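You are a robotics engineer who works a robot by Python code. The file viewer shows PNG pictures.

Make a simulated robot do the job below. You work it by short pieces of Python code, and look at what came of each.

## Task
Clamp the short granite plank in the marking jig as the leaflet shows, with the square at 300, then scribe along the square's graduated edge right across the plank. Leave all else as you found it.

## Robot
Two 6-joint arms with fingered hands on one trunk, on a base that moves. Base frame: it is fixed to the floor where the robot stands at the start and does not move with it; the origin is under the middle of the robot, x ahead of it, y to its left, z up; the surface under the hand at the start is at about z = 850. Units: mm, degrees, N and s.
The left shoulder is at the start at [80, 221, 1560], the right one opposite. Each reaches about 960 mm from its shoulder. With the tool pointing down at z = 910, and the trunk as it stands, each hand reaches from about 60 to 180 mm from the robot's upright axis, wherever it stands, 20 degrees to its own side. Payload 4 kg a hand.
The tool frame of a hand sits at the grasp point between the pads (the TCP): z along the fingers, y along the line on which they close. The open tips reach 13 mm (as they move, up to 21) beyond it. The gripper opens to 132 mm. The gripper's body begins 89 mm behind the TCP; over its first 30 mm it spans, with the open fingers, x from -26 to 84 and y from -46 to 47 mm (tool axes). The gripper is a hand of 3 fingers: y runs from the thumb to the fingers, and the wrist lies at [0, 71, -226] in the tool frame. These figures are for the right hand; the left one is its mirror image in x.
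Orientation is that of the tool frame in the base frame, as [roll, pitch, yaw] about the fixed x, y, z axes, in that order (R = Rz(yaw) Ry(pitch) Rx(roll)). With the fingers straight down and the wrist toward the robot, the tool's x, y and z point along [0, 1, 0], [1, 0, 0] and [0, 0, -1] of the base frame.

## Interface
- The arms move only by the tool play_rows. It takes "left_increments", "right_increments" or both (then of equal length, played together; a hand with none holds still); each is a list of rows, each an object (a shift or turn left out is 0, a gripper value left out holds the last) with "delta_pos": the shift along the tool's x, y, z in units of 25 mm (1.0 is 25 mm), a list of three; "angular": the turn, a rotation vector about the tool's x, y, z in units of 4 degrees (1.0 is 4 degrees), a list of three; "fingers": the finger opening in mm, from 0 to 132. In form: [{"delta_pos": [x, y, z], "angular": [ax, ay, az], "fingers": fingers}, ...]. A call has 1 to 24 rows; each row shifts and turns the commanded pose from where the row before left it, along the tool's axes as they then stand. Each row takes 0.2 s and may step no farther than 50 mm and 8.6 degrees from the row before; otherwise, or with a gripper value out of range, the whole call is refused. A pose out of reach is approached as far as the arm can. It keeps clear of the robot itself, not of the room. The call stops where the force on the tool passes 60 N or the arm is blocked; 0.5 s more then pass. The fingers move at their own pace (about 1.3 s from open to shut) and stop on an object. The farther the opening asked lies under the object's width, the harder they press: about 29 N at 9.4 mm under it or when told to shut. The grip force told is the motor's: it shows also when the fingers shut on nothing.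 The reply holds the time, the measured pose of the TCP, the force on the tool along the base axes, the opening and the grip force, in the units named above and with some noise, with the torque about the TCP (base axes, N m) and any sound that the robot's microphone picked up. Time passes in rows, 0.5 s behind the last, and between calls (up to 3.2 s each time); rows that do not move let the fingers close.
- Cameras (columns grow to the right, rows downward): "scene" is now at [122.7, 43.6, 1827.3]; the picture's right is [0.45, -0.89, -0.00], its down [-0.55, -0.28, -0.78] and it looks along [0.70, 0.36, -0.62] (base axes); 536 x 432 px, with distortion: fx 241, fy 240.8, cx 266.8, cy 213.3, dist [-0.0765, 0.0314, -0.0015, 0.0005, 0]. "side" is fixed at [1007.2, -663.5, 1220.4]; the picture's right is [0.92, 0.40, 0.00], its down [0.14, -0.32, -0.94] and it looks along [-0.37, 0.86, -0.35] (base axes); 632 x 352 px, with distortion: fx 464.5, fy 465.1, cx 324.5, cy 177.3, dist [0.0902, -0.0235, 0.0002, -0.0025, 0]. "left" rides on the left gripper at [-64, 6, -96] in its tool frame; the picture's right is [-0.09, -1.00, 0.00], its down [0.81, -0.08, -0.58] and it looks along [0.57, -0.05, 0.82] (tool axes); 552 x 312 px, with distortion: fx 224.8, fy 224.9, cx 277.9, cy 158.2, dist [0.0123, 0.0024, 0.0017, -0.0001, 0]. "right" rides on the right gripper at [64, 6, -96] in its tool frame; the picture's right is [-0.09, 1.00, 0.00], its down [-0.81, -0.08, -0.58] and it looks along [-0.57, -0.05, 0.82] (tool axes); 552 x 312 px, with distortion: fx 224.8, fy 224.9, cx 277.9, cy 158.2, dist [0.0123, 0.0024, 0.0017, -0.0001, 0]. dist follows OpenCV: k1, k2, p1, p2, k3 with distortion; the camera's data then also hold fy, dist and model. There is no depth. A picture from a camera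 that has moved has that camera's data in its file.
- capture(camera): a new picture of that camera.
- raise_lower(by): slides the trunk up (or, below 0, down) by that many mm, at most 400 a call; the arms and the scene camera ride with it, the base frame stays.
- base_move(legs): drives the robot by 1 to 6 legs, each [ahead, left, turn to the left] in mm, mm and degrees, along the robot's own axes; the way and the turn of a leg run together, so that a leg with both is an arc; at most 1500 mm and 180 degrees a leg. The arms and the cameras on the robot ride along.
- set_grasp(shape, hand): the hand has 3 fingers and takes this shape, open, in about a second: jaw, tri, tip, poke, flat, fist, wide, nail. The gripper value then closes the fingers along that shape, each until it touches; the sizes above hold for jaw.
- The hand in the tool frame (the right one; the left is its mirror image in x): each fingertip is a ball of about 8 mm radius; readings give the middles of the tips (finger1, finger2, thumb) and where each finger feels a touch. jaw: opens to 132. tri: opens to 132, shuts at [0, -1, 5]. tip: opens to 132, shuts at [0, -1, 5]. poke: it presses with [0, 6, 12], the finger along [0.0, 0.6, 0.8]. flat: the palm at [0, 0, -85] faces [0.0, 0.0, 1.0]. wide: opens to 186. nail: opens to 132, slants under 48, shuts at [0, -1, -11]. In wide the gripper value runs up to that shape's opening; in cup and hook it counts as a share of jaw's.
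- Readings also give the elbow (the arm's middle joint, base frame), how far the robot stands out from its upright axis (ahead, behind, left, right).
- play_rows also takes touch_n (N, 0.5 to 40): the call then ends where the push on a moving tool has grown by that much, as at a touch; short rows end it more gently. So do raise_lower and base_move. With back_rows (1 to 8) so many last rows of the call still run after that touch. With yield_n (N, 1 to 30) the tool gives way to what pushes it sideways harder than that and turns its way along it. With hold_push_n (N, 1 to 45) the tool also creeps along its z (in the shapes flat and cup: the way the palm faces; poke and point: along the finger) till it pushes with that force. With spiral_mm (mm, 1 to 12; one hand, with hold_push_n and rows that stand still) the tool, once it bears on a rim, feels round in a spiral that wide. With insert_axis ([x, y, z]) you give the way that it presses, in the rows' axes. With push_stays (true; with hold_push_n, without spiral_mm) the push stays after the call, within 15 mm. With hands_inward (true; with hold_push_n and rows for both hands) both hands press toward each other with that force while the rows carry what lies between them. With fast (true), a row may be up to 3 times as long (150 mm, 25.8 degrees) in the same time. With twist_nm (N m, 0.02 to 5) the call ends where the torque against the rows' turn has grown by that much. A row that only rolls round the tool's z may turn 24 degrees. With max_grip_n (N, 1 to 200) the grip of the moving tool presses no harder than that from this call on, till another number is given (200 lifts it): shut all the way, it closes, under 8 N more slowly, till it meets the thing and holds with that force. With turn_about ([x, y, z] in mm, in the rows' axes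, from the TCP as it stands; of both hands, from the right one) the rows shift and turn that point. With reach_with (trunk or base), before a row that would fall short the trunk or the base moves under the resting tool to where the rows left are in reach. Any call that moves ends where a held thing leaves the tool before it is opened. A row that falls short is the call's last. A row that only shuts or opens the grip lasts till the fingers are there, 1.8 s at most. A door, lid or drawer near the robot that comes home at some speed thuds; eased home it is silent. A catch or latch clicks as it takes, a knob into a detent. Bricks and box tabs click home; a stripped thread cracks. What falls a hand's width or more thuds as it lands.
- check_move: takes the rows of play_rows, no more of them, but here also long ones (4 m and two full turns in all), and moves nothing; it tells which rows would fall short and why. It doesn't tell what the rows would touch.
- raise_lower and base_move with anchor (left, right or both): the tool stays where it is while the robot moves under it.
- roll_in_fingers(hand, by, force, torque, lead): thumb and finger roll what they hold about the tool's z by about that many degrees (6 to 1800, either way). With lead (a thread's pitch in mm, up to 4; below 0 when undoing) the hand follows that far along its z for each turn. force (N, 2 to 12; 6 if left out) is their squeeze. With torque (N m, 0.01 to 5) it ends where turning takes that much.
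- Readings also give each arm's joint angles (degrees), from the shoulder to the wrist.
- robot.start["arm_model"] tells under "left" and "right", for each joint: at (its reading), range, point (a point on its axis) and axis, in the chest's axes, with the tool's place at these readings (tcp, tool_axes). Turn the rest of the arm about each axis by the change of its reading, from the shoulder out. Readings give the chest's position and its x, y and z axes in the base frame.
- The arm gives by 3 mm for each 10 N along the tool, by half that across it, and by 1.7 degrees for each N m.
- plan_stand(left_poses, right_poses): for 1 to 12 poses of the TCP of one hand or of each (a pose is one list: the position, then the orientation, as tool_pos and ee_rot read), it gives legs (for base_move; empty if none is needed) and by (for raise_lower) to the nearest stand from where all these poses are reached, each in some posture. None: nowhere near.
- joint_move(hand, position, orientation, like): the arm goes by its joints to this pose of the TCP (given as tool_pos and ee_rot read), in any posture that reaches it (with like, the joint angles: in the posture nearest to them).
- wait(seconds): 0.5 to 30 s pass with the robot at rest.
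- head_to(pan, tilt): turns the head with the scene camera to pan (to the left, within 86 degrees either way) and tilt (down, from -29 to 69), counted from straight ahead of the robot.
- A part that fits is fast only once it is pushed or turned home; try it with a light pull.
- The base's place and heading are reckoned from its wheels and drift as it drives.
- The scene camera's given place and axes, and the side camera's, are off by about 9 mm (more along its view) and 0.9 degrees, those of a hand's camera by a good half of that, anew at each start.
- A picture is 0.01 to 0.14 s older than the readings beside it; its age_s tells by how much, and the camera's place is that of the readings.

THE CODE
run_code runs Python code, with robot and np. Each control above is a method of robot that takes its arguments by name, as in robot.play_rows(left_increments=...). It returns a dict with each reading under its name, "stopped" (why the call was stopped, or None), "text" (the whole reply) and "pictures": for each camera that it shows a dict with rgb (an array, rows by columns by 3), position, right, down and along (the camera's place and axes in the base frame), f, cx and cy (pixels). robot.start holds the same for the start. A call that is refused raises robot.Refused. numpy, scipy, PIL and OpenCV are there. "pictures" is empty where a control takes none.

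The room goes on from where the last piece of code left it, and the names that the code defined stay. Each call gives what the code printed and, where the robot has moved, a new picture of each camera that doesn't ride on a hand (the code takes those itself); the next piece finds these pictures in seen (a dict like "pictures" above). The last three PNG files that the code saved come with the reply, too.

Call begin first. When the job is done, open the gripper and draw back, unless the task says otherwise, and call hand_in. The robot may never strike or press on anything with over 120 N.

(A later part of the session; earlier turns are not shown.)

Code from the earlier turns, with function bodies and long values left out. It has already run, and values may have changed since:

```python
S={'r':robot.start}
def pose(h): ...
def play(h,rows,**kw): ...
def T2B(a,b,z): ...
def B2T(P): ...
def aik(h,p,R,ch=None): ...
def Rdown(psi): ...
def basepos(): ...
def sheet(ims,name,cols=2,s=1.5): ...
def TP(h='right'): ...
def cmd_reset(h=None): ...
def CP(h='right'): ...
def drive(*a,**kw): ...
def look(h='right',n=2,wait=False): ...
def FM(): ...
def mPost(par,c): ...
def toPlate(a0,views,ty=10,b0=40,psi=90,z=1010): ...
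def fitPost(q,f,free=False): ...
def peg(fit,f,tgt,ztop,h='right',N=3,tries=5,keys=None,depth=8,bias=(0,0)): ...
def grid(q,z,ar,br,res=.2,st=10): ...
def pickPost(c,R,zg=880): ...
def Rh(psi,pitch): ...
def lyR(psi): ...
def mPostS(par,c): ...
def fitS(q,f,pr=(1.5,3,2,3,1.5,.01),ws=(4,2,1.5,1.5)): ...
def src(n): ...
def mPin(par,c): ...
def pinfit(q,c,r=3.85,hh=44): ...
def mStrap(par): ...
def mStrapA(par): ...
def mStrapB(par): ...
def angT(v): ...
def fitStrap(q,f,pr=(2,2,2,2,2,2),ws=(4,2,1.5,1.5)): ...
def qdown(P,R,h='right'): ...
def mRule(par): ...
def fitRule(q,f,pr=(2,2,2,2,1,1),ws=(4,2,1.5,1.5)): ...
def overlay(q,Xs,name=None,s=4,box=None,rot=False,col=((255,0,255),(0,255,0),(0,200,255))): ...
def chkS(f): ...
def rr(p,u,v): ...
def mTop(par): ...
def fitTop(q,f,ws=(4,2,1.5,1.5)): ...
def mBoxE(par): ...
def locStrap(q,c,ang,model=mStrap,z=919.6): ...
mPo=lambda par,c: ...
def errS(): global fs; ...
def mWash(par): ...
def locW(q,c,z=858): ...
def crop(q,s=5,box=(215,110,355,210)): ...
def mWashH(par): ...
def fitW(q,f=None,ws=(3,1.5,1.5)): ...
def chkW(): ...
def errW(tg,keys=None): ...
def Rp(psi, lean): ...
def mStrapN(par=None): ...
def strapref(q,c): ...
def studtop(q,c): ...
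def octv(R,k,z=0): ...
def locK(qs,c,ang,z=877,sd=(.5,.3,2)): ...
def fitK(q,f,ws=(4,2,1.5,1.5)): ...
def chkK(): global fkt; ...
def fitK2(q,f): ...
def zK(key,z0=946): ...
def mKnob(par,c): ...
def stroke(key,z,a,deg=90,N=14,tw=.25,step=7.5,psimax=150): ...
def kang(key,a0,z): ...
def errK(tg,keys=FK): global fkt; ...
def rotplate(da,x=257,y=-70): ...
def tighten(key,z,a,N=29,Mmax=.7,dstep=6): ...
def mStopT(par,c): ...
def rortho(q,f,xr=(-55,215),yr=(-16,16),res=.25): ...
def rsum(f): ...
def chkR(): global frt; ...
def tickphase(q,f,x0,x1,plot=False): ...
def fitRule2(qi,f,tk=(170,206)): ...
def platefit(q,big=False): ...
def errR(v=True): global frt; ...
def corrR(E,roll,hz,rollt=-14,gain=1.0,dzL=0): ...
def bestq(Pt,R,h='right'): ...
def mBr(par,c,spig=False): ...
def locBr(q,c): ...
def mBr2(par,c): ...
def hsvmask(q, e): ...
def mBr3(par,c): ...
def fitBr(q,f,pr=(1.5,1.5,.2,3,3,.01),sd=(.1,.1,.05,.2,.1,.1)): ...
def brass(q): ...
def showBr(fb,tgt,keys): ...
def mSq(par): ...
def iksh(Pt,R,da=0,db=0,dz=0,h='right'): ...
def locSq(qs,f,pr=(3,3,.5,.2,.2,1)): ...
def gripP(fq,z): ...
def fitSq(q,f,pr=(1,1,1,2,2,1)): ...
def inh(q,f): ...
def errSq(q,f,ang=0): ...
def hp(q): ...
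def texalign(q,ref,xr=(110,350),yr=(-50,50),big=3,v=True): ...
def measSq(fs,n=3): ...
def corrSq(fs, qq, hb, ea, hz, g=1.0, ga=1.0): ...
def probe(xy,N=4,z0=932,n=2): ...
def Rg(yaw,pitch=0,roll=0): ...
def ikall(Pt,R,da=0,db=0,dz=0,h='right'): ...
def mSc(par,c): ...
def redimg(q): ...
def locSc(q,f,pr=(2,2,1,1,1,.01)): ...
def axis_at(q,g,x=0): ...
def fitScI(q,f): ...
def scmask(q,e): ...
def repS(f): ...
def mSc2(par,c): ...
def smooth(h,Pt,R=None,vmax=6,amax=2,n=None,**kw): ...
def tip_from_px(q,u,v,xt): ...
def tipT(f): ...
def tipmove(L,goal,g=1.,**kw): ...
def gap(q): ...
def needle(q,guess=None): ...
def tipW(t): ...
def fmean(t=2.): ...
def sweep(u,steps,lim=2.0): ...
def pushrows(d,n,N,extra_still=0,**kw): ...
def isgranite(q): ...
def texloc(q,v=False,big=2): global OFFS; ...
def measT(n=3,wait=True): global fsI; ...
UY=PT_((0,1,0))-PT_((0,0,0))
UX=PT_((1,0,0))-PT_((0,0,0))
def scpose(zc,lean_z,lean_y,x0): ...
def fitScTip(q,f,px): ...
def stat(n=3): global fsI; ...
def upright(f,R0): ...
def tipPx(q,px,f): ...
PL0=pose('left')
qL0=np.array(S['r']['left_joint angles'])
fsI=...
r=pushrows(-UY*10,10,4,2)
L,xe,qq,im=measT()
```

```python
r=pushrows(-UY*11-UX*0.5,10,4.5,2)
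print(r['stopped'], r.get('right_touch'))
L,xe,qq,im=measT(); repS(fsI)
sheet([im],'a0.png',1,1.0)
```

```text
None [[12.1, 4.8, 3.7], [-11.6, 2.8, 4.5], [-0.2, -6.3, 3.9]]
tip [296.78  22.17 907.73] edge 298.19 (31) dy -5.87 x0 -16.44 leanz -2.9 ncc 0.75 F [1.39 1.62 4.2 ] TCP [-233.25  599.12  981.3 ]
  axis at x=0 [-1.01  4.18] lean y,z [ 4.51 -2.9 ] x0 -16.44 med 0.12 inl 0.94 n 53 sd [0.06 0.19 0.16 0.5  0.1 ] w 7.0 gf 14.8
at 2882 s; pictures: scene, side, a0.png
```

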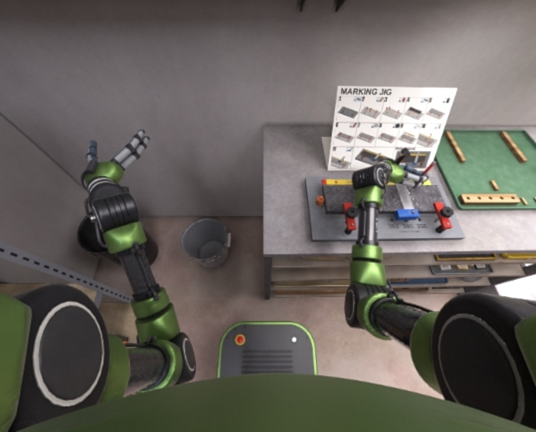

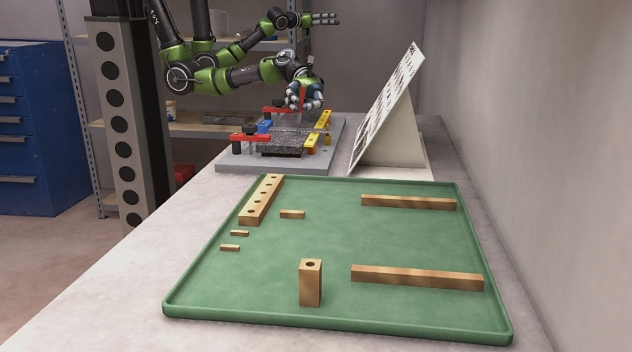

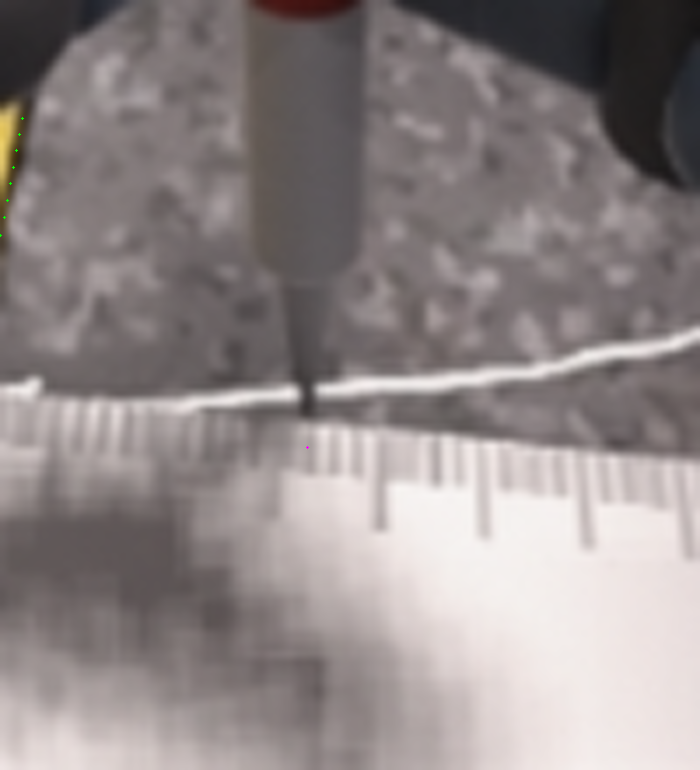

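```python
r=pushrows(-UY*9+UX*1.0,9,4.5,2)
print(r['stopped'], r.get('right_touch'))
L,xe,qq,im=measT(); repS(fsI)
sheet([im],'a0.png',1,1.0)
```

```text
None [[11.7, 5.5, 5.1], [-11.7, 2.7, 4.1], [-1.1, -6.0, 4.3]]
tip [298.29  16.45 906.54] edge 298.33 (31) dy -9.52 x0 -16.21 leanz -2.3 ncc 0.68 F [1.25 2.66 4.63] TCP [-232.97  589.13  980.3 ]
  axis at x=0 [-1.26  4.3 ] lean y,z [ 7.17 -2.35] x0 -16.21 med 0.15 inl 0.88 n 52 sd [0.07 0.19 0.16 0.55 0.12] w 7.0 gf 14.8
at 2885 s; pictures: scene, side, a0.png
```

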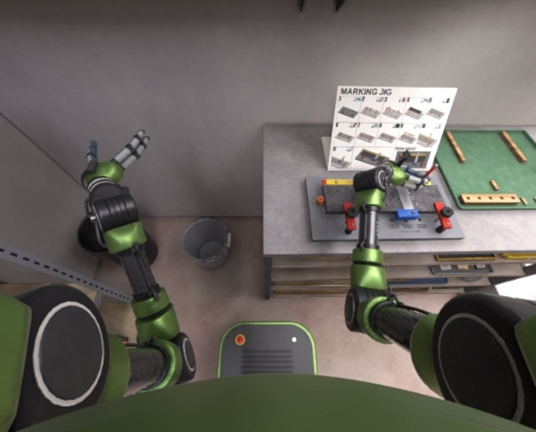

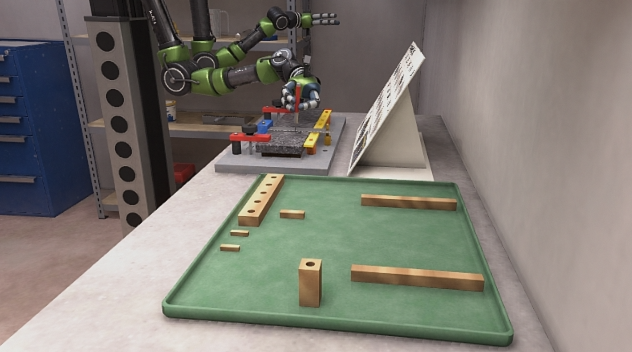

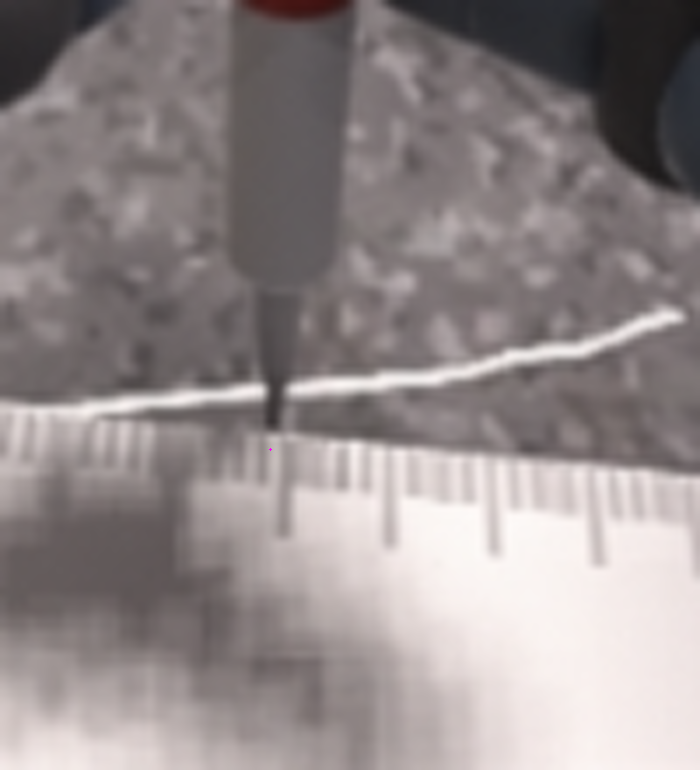

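```python
r=pushrows(-UY*8+UX*0.6,9,4.0,2)
print(r['stopped'], r.get('right_touch'))
L,xe,qq,im=measT(); repS(fsI)
sheet([im],'a0.png',1,1.0)
```

```text
None [[11.5, 5.0, 4.1], [-10.1, 3.3, 4.3], [-0.4, -6.2, 4.0]]
tip [300.45   2.36 905.44] edge 298.66 (30) dy -4.24 x0 -16.53 leanz -1.0 ncc 0.80 F [1.   1.63 3.64] TCP [-231.9   581.82  977.9 ]
  axis at x=0 [-1.03  4.42] lean y,z [ 3.04 -0.98] x0 -16.53 med 0.14 inl 0.94 n 54 sd [0.07 0.18 0.14 0.53 0.1 ] w 7.0 gf 15.4
at 2888 s; pictures: scene, side, a0.png
```

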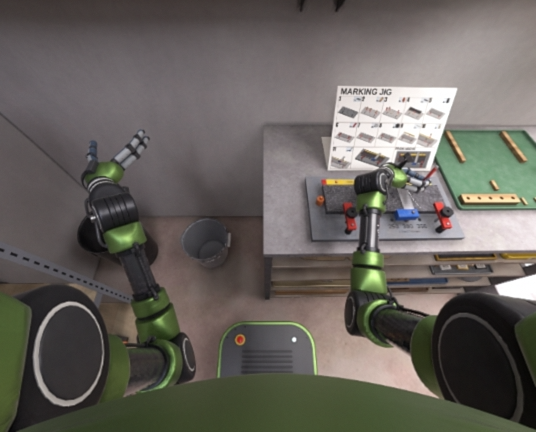

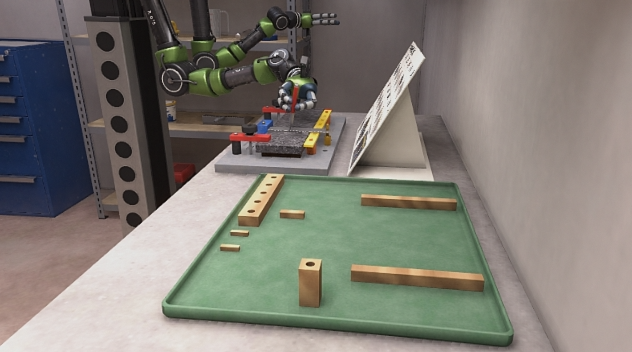

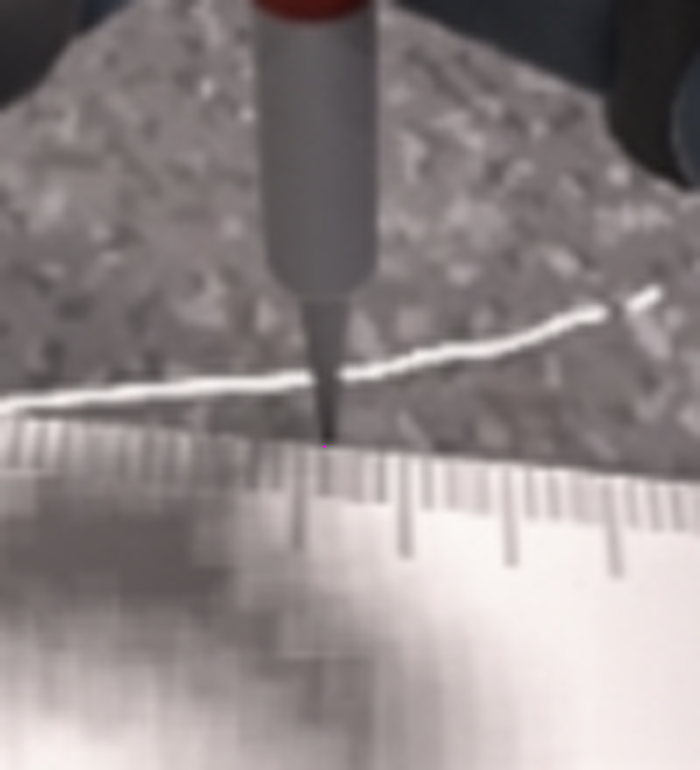

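```python
r=pushrows(-UY*10,10,4.0,2)
print(r['stopped'], r.get('right_touch'))
L,xe,qq,im=measT(); repS(fsI)
sheet([im],'a0.png',1,1.0)
```

```text
None [[12.3, 5.6, 3.8], [-11.5, 3.8, 3.7], [0.3, -4.9, 4.3]]
tip [299.53  -8.37 906.79] edge 298.91 (30) dy -3.27 x0 -16.71 leanz -1.2 ncc 0.75 F [0.64 1.35 2.5 ] TCP [-232.13  571.56  979.2 ]
  axis at x=0 [-0.71  4.54] lean y,z [ 2.56 -1.23] x0 -16.71 med 0.12 inl 0.92 n 53 sd [0.06 0.18 0.15 0.54 0.11] w 7.3 gf 15.0
at 2892 s; pictures: scene, side, a0.png
```

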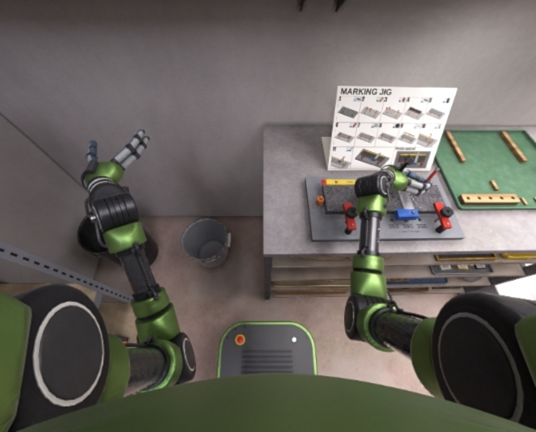

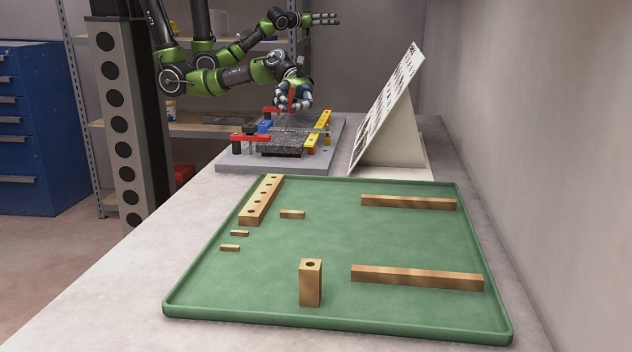

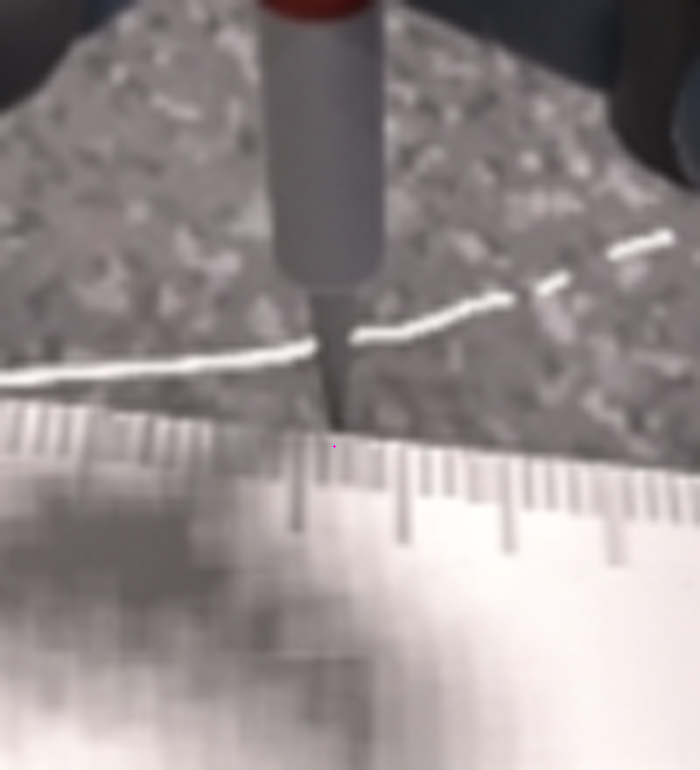

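```python
r=pushrows(-UY*10,10,4.4,2)
print(r['stopped'], r.get('right_touch'))
L,xe,qq,im=measT(); repS(fsI)
sheet([im],'a0.png',1,1.0)
```

```text
None [[12.5, 5.5, 3.2], [-11.1, 4.1, 4.3], [-0.1, -4.7, 4.0]]
tip [299.87 -18.28 906.  ] edge 298.66 (31) dy -3.61 x0 -16.43 leanz -1.3 ncc 0.77 F [0.81 1.57 3.89] TCP [-231.22  560.55  978.8 ]
  axis at x=0 [-0.72  4.29] lean y,z [ 2.82 -1.33] x0 -16.43 med 0.12 inl 0.89 n 54 sd [0.06 0.18 0.14 0.54 0.11] w 7.6 gf 14.9
at 2895 s; pictures: scene, side, a0.png
```

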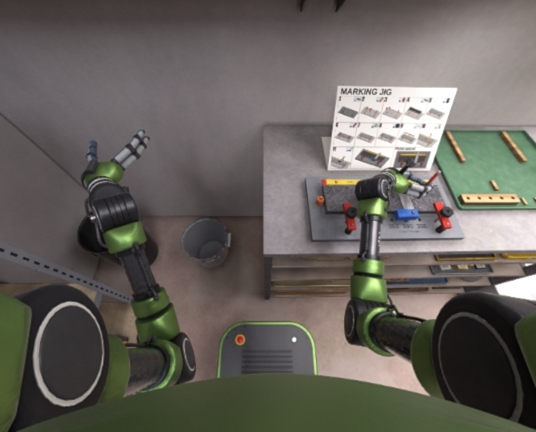

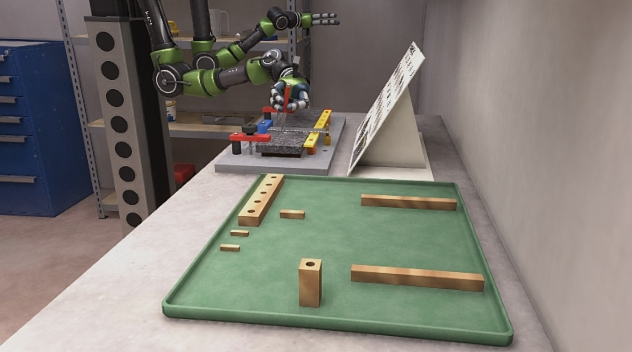

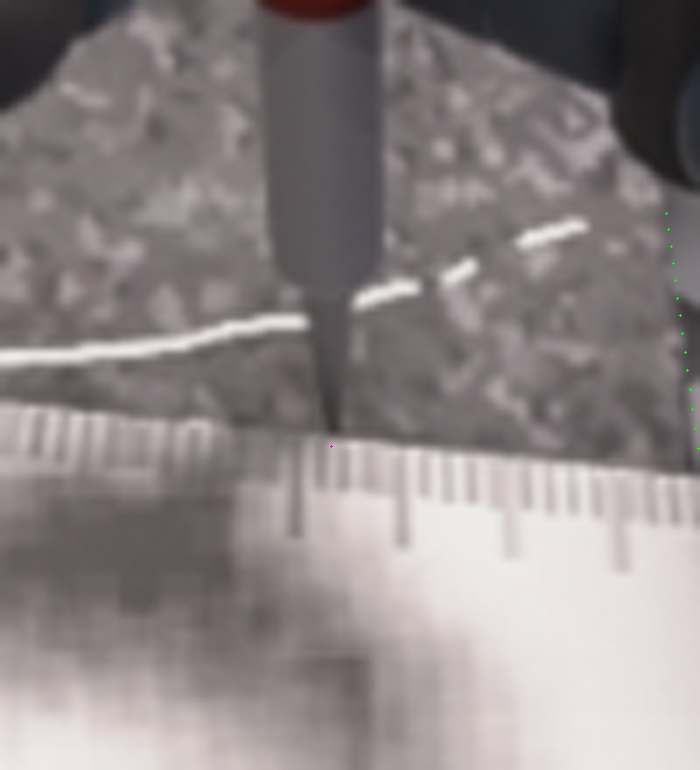

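```python
r=pushrows(-UY*10-UX*0.3,10,4.4,2)
print(r['stopped'], r.get('right_touch'))
L,xe,qq,im=measT(); repS(fsI)
sheet([im],'a0.png',1,1.0)
```

```text
None [[11.8, 3.1, 3.8], [-11.2, 3.9, 5.8], [0.8, -6.3, 5.1]]
tip [299.31 -31.56 906.55] edge 298.75 (24) dy -0.97 x0 -16.67 leanz -1.0 ncc 0.78 F [0.73 0.66 2.6 ] TCP [-231.65  550.98  978.5 ]
  axis at x=0 [-0.74  4.83] lean y,z [ 0.77 -1.03] x0 -16.67 med 0.12 inl 0.87 n 55 sd [0.07 0.18 0.15 0.56 0.1 ] w 6.5 gf 15.2
at 2898 s; pictures: scene, side, a0.png
```

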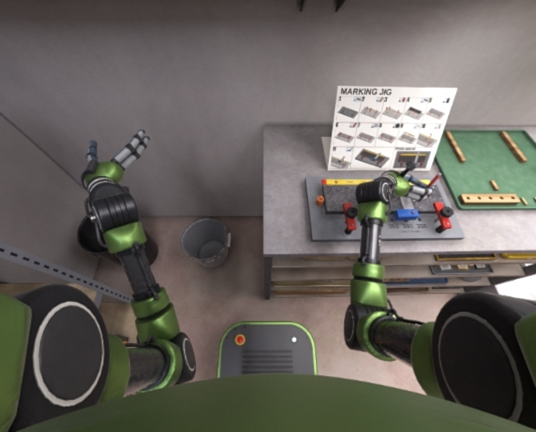

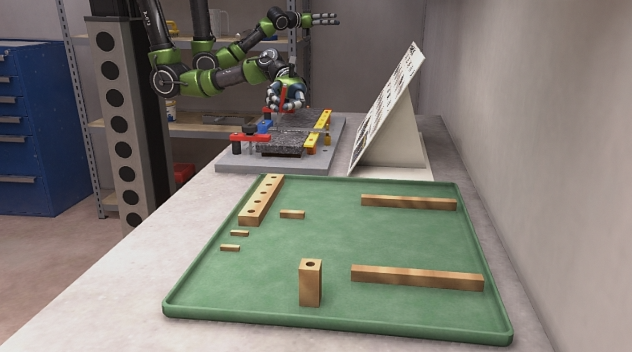

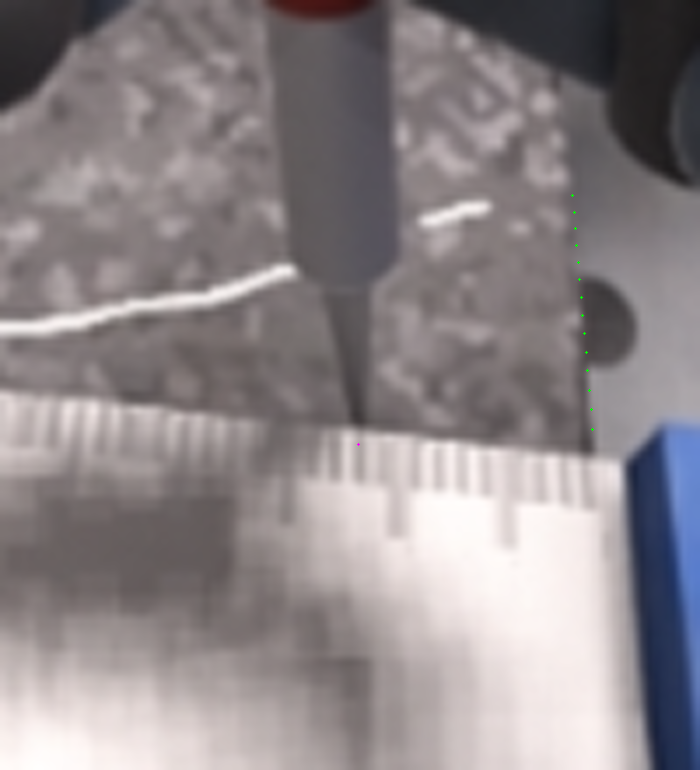

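```python
r=pushrows(-UY*11,10,4.4,2)
print(r['stopped'], r.get('right_touch'))
L,xe,qq,im=measT(); repS(fsI)
sheet([im],'a0.png',1,1.0)
```

```text
None [[11.2, 5.5, 5.1], [-10.9, 3.3, 5.7], [-0.1, -6.4, 4.2]]
tip [299.26 -38.75 905.95] edge 298.33 (21) dy -5.51 x0 -16.44 leanz -0.9 ncc 0.82 F [0.69 1.8  3.17] TCP [-232.63  537.82  979.6 ]
  axis at x=0 [-0.95  4.79] lean y,z [ 4.11 -0.89] x0 -16.44 med 0.10 inl 1.00 n 53 sd [0.06 0.18 0.14 0.52 0.1 ] w 6.0 gf 14.5
at 2901 s; pictures: scene, side, a0.png
```

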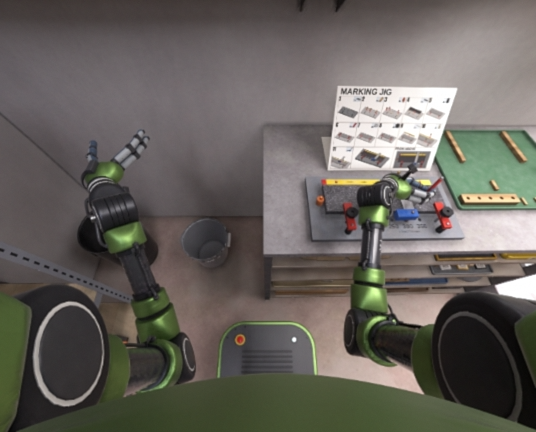

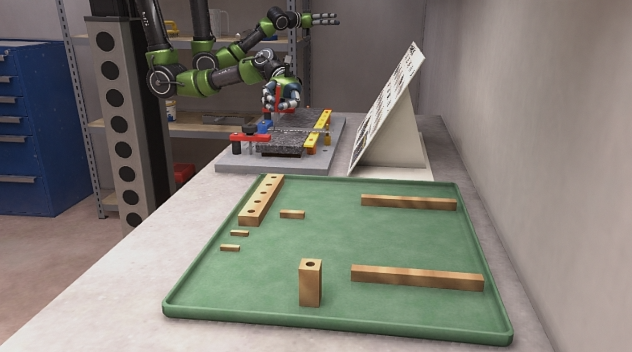

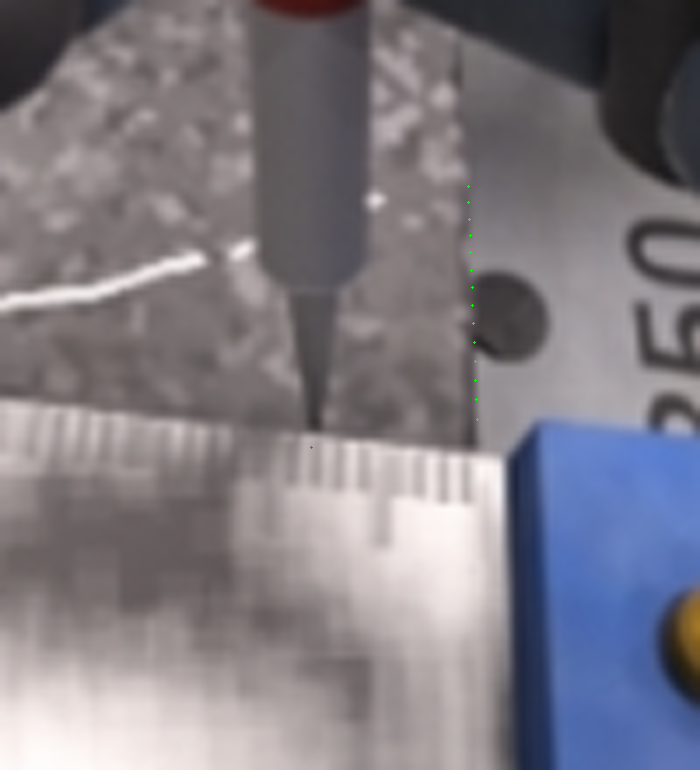

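```python
r=pushrows(-UY*6.5,7,4.4,1)
print(r['stopped'], r.get('right_touch'))
L,xe,qq,im=measT(); repS(fsI)
sheet([im],'a0.png',1,1.0)
```

```text
None [[11.8, 4.5, 3.7], [-11.0, 3.1, 3.7], [0.2, -6.1, 4.1]]
tip [299.26 -45.92 906.26] edge 298.57 (17) dy -4.47 x0 -16.36 leanz -1.0 ncc 0.84 F [1.21 1.47 3.73] TCP [-232.1   531.51  978.3 ]
  axis at x=0 [-1.52  4.41] lean y,z [ 2.86 -0.97] x0 -16.36 med 0.12 inl 0.98 n 53 sd [0.06 0.19 0.14 0.53 0.1 ] w 7.4 gf 15.5
at 2904 s; pictures: scene, side, a0.png
```

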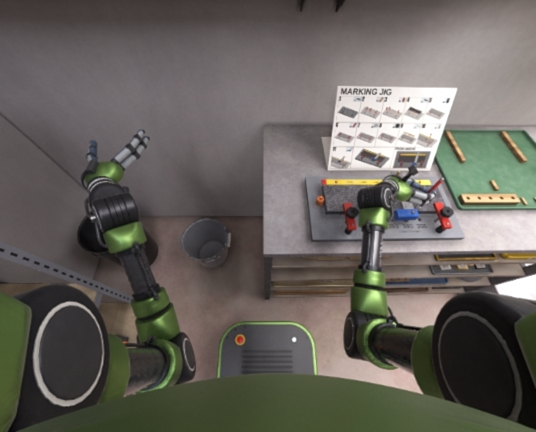

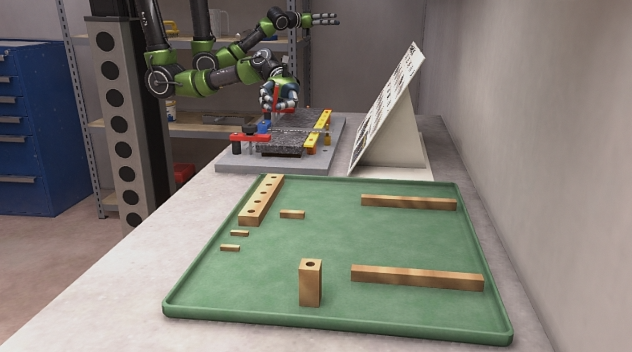

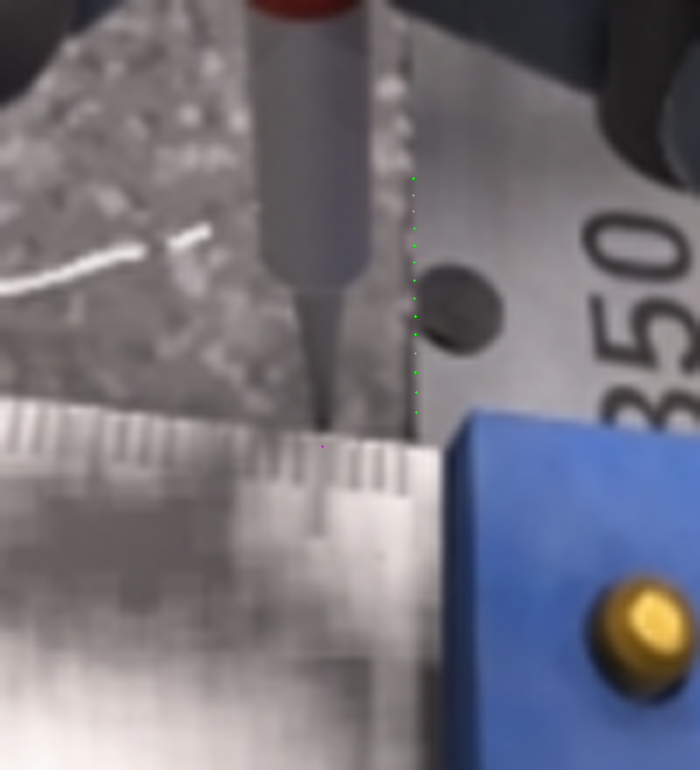

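```python
def posrows(d,n,still=3,**kw):
    R_=pose('right')[1]; v=R_.T@T2B(*d)/n/25
    r=play('right',[{'delta_pos':[float(x) for x in v]}]*n+[{'delta_pos':[0,0,0]}]*still,**kw); cmd_reset('right'); return r
r=posrows(-UY*4.5+np.array([0,0,-0.3]),6)
print(r['stopped'], r.get('right_touch'))
L,xe,qq,im=measT(); repS(fsI)
sheet([im],'a0.png',1,1.0)
```

```text
None [[12.5, 4.6, 4.0], [-11.0, 2.6, 3.7], [0.3, -5.7, 3.6]]
tip [299.89 -51.48 906.51] edge 298.43 (15) dy -3.23 x0 -16.49 leanz -0.3 ncc 0.86 F [0.48 1.11 2.71] TCP [-230.5   527.07  979.3 ]
  axis at x=0 [-1.37  4.62] lean y,z [ 1.98 -0.33] x0 -16.49 med 0.12 inl 0.94 n 54 sd [0.06 0.17 0.14 0.55 0.1 ] w 7.1 gf 15.3
at 2906 s; pictures: scene, side, a0.png
```

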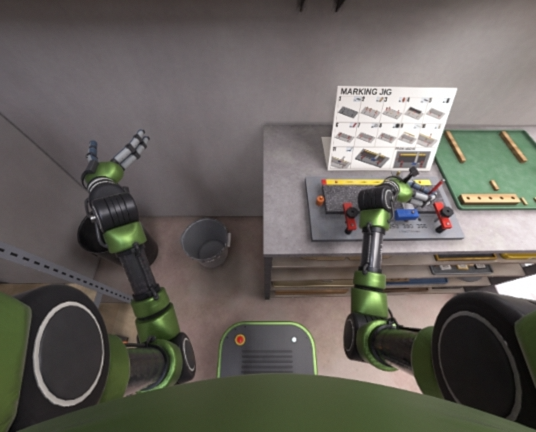

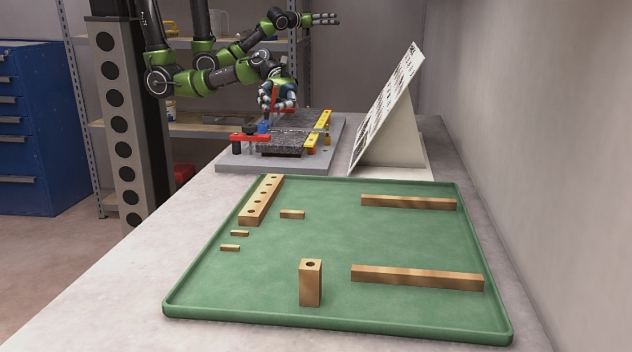

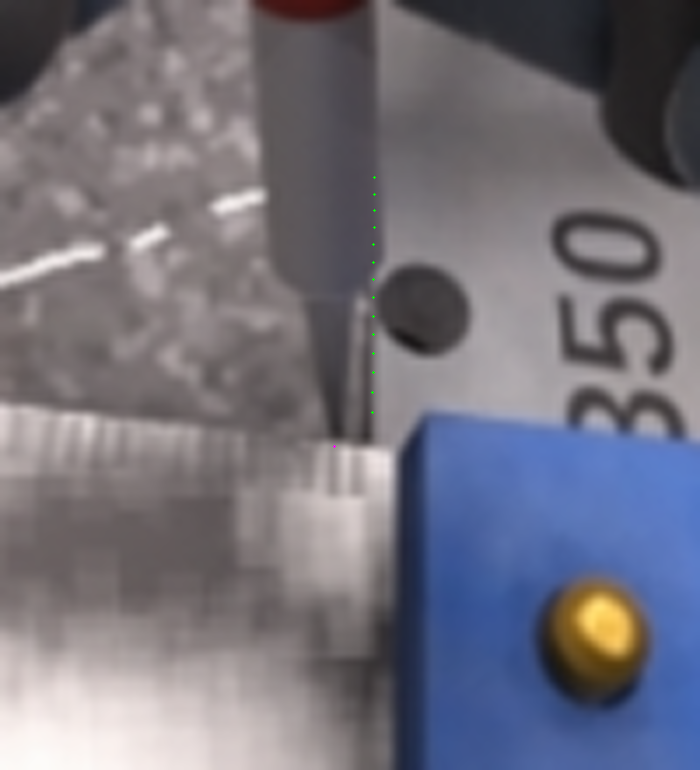

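```python
r=posrows(-UX*0.4+np.array([0,0,-0.5]),2,1)
r=posrows(-UY*4.5,7)
print(r['stopped'], r.get('right_touch'))
L,xe,qq,im=measT(); repS(fsI)
sheet([im],'a0.png',1,1.0)
```

```text
None [[11.6, 4.7, 4.0], [-10.8, 2.9, 3.2], [0.2, -5.6, 3.8]]
tip [298.95 -52.13 905.84] edge 298.67 (16) dy -5.67 x0 -16.19 leanz -0.6 ncc 0.86 F [1.48 2.74 5.49] TCP [-233.4   525.01  978.6 ]
  axis at x=0 [-1.47  4.77] lean y,z [ 3.81 -0.6 ] x0 -16.19 med 0.11 inl 0.96 n 56 sd [0.06 0.17 0.13 0.52 0.1 ] w 7.0 gf 15.0
at 2910 s; pictures: scene, side, a0.png
```

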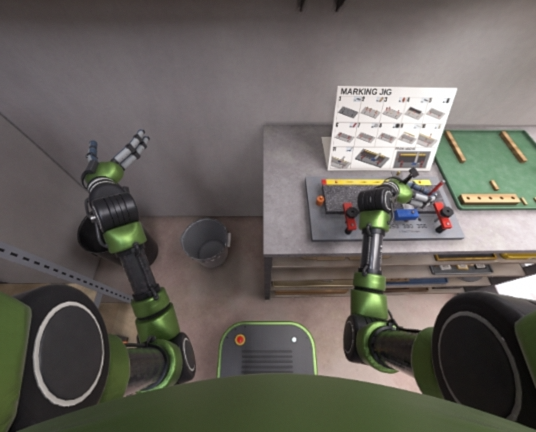

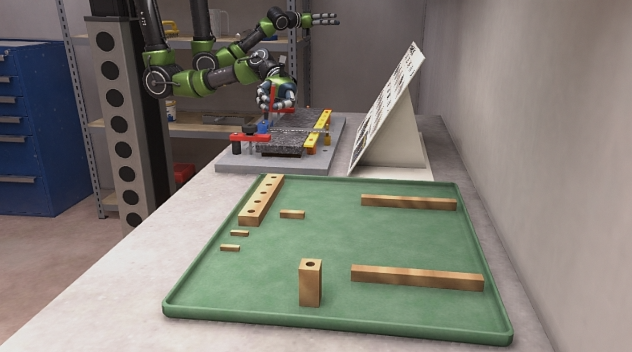

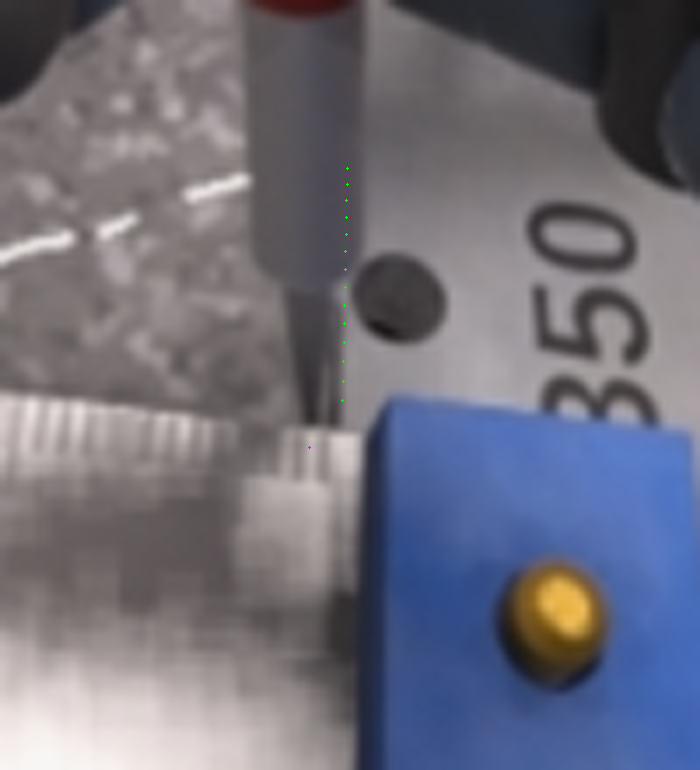

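```python
r=posrows(-UY*3.5+UX*0.5+np.array([0,0,0.3]),6)
print(r['stopped'], r.get('right_touch'))
L,xe,qq,im=measT(); repS(fsI)
sheet([im],'a0.png',1,1.0)
```

```text
None [[12.5, 5.0, 5.0], [-11.5, 2.1, 4.4], [-0.9, -6.4, 4.2]]
tip [299.95 -52.62 905.07] edge 298.68 (16) dy -9.88 x0 -15.88 leanz -0.4 ncc 0.72 F [1.58 2.44 5.78] TCP [-232.13  519.1   979.8 ]
  axis at x=0 [-1.56  4.64] lean y,z [ 6.99 -0.37] x0 -15.88 med 0.11 inl 0.98 n 53 sd [0.06 0.18 0.13 0.54 0.13] w 6.8 gf 15.5
at 2912 s; pictures: scene, side, a0.png
```

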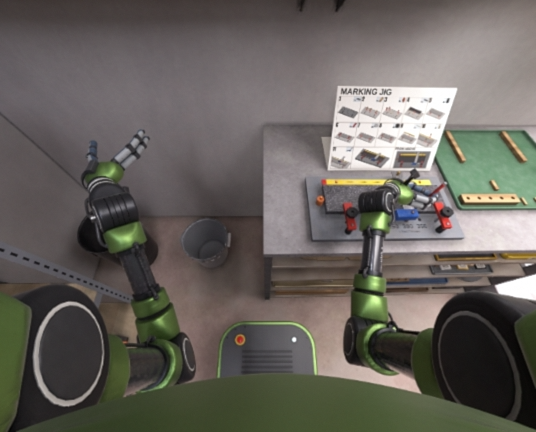

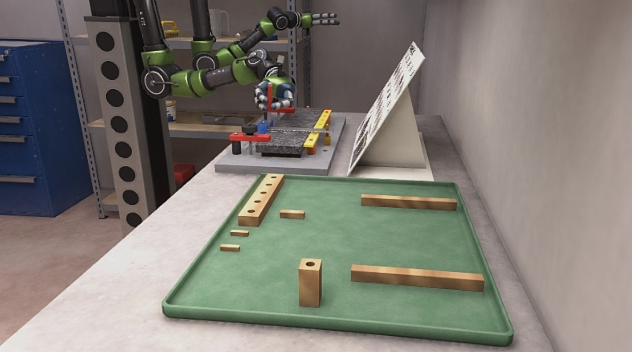

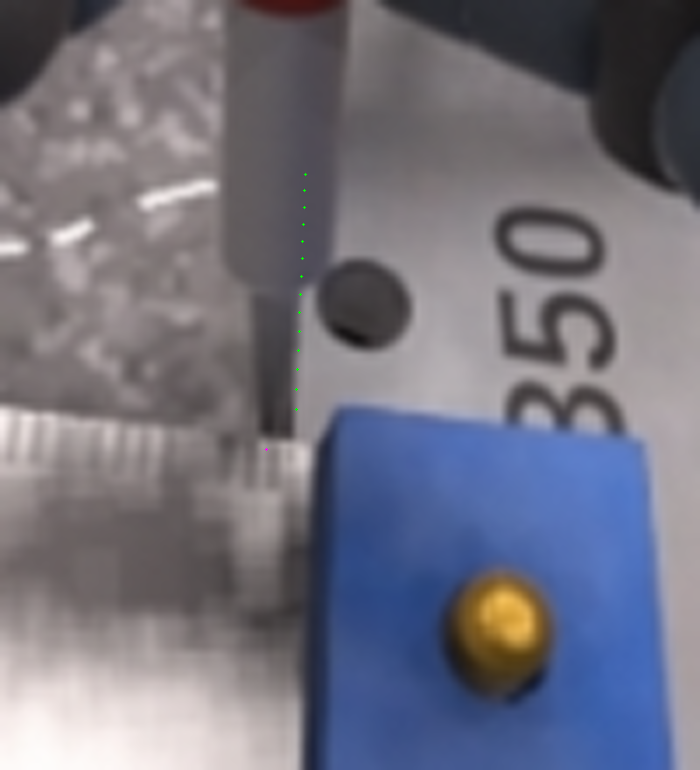

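```python
r=posrows(np.array([0,0,1.0]),5)
print(r['stopped'], r.get('right_touch'))
L,xe,qq,im=measT(); repS(fsI)
sheet([im],'a0.png',1,1.0)
```

```text
None [[11.3, 4.6, 3.7], [-10.9, 3.1, 4.9], [0.0, -6.0, 4.8]]
tip [300.68 -54.72 903.62] edge 298.61 (16) dy -7.98 x0 -17.07 leanz -0.0 ncc 0.88 F [ 0.01 -0.   -0.16] TCP [-230.46  521.22  977.4 ]
  axis at x=0 [0.47 5.29] lean y,z [ 6.98 -0.05] x0 -17.07 med 0.39 inl 0.59 n 27 sd [0.11 0.3  0.4  2.44 0.4 ] w 7.0 gf 14.7
at 2914 s; pictures: scene, side, a0.png
```

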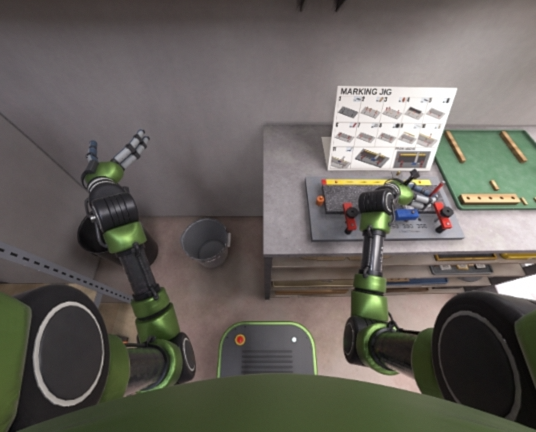

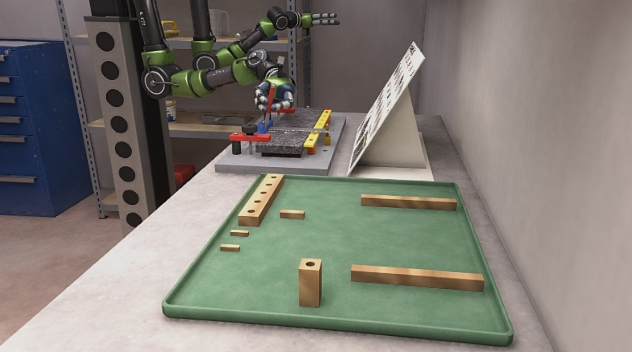

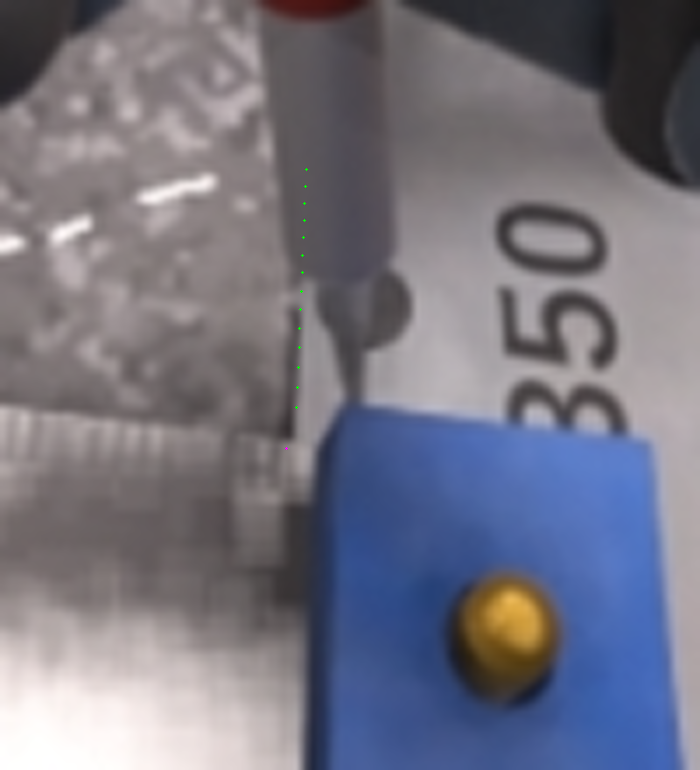

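```python
r=smooth('right',CP()+UX*5+np.array([0,0,6.]),vmax=2)
r=smooth('right',CP()+np.array([0,0,45.]),vmax=5)
fsI['R']=fsI['R']; 
q=look(n=3,wait=True)
sheet([q['rgb']] if 'rgb' in q else [],'a0.png',1,2.0)
print(TP(), S['r']['right_mean force'])
```

```text
[-226.05  519.18 1030.2 ] [-0.05, -0.01, -0.76]
at 2920 s; pictures: scene, side, a0.png
```

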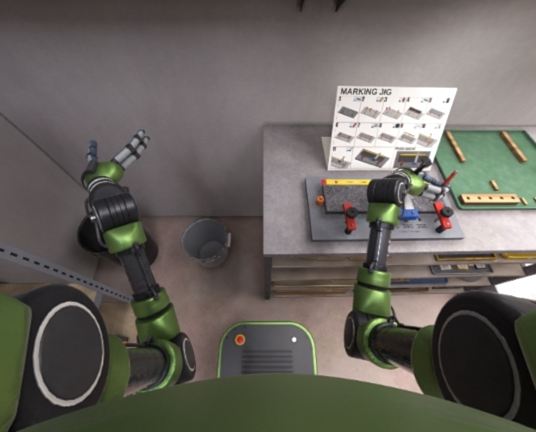

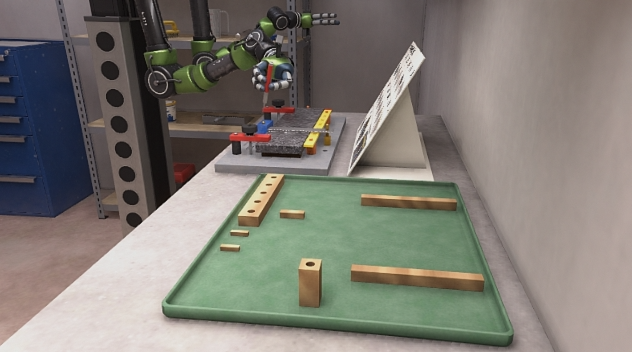

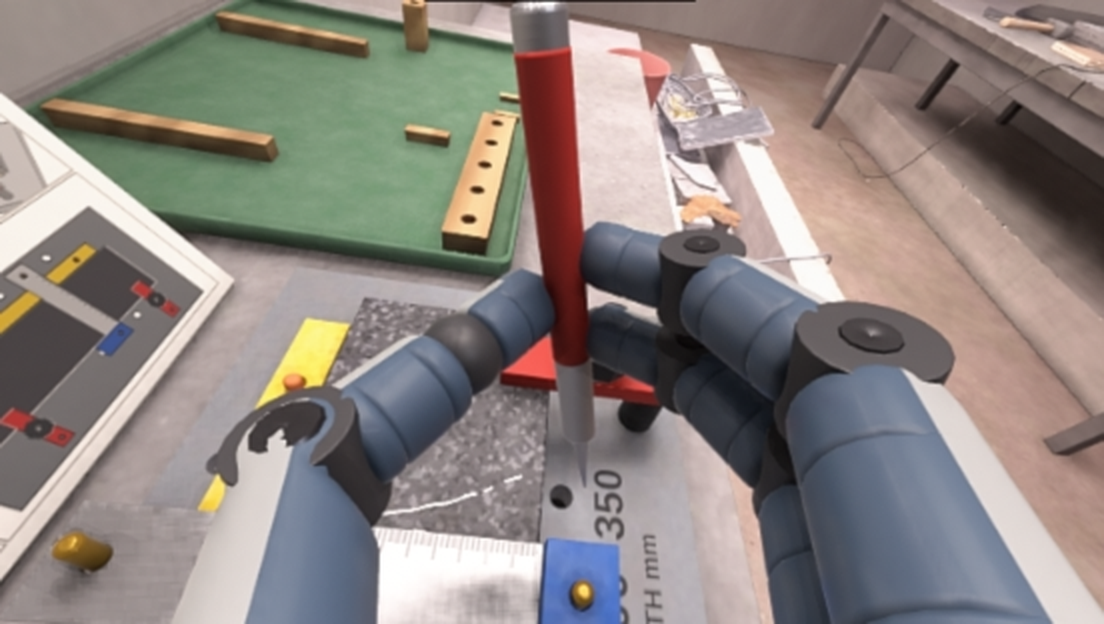

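```python
r=smooth('right',CP()+np.array([0,25,18.]),vmax=5)
S['scr']=False
r=drive(-330,10,touch_n=15)
print(r['stopped'], basepos(), TP(), r.get('right_touch'))
print(B2T(pose('left')[0]), pose('left')[1])
```

```text
base [-317.4   15.1    0.5] None []
None (np.float64(-317.39173177441137), np.float64(15.064481446108312), np.float64(0.5)) [ 192.21  558.4  1047.8 ] [[12.2, 3.9, 4.3], [-10.6, 4.2, 4.0], [0.1, -6.3, 5.2]]
[-719.07  595.55 1146.2 ] [[-0.05  0.3   0.95]
 [ 0.13 -0.94  0.3 ]
 [ 0.99  0.14  0.  ]]
at 2931 s; pictures: scene, side
```

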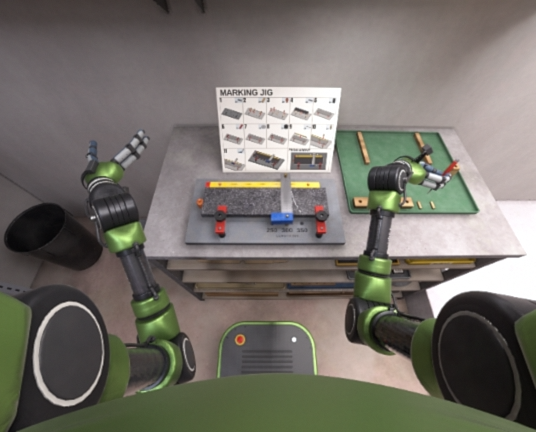

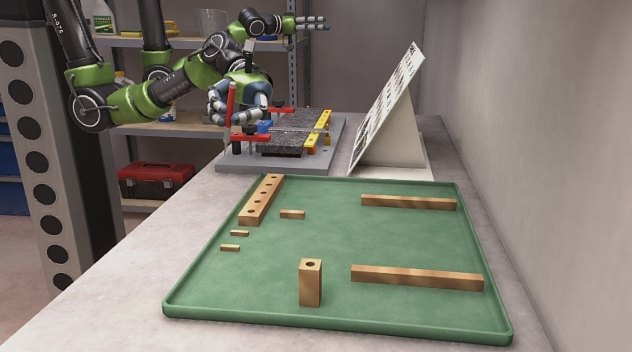

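```python
P=T2B(-200,560,1000)
for yaw in (-108,-90,-120):
    R=Rdown(yaw); print(yaw, B2T(R[:,0]),B2T(R[:,1]), 'cam',B2T(P+R@np.array([-64,6,-96.])))
    for q_,m in aik('left',P,R): print('   ',np.round(q_,0),m)
print(S['r'].get('left_joints'), qL0, PL0)
print([k for k in S['r'].keys()])
```

```text
-108 [0.31 0.95 0.  ] [ 0.95 -0.31  0.  ] cam [-214.07  497.28 1096.  ]
    [-42.  43.   0.  73. 134. 125.  90.] -9.936252370575858
    [ -42.   43.    0.   73.  -46. -125.  -90.] -9.932285977692288
-90 [-0.  1. -0.] [1. 0. 0.] cam [-194.  496. 1096.]
    [-41.  46.   0.  67. 138. 134. 107.] -18.63345117259911
    [ -41.   46.    0.   67.  -42. -134.  -73.] -18.62948477971554
-120 [0.5  0.87 0.  ] [ 0.87 -0.5   0.  ] cam [-226.8   501.57 1096.  ]
    [-43.  40.   0.  77. 134. 119.  80.] -3.886495286942818
    [ -43.   40.    0.   77.  -46. -119. -100.] -3.882528894059263
None [ 20.1  -6.4   0.  132.8 -29.6 -45.4 -60.2] (array([ 488. ,  494.3, 1225.8]), array([[-0.05,  0.3 ,  0.95],
       [ 0.13, -0.94,  0.3 ],
       [ 0.99,  0.14,  0.01]]))
['stopped', 'text', 'time_s', 'left_tool_pos', 'left_ee_rot', 'left_force', 'left_torque', 'left_grip_width', 'left_grip_force', 'left_shape', 'left_fingertips', 'left_joint angles', 'left_elbow', 'right_tool_pos', 'right_ee_rot', 'right_force', 'right_torque', 'right_grip_width', 'right_grip_force', 'right_shape', 'right_fingertips', 'right_touch', 'right_joint angles', 'right_elbow', 'trunk travel left (down, up)', 'robot x, y, heading', 'stands out', 'chest position', 'chest axes', 'head pan, tilt', 'pictures']
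at 2931 s; pictures: none, as the robot has not moved
```

```python
a0,b0,_=basepos()
r=smooth('right',np.array([a0+450,b0+600,1047.]),Rg(-55,6,-7),vmax=8,amax=2.5); print(r['stopped'],TP(),r.get('right_touch'))
r=smooth('right',np.array([a0+345,b0+630,1047.]),Rg(-20,0,0),vmax=8,amax=2.5); print(r['stopped'],TP(),r.get('right_touch'))
print(r['right_joint angles'], r['chest position'])
q=stat()
sheet([q['rgb']],'a0.png',1,2.0)
```

```text
None [ 129.84  614.74 1046.6 ] [[12.0, 3.8, 4.3], [-11.3, 5.0, 4.1], [0.4, -6.4, 4.2]]
None [  27.31  646.05 1046.3 ] [[11.7, 3.9, 3.4], [-11.5, 4.0, 4.2], [0.7, -6.1, 4.2]]
[20.3, -6.6, 0.0, 113.5, 71.1, -42.9, 24.9] [-75.6, 312.1, 1360.3]
  axis at x=0 [0.23 5.59] lean y,z [7.23 1.25] x0 -17.25 med 0.12 inl 0.68 n 22 sd [0.1  0.22 0.33 2.44 0.41] w 8.1 gf 14.8
    touch [[12.0, 3.8, 3.8], [-10.8, 4.7, 4.5], [-0.3, -5.7, 3.7]] F [-0.25 -0.15 -0.4 ]
at 2941 s; pictures: scene, side, a0.png
```

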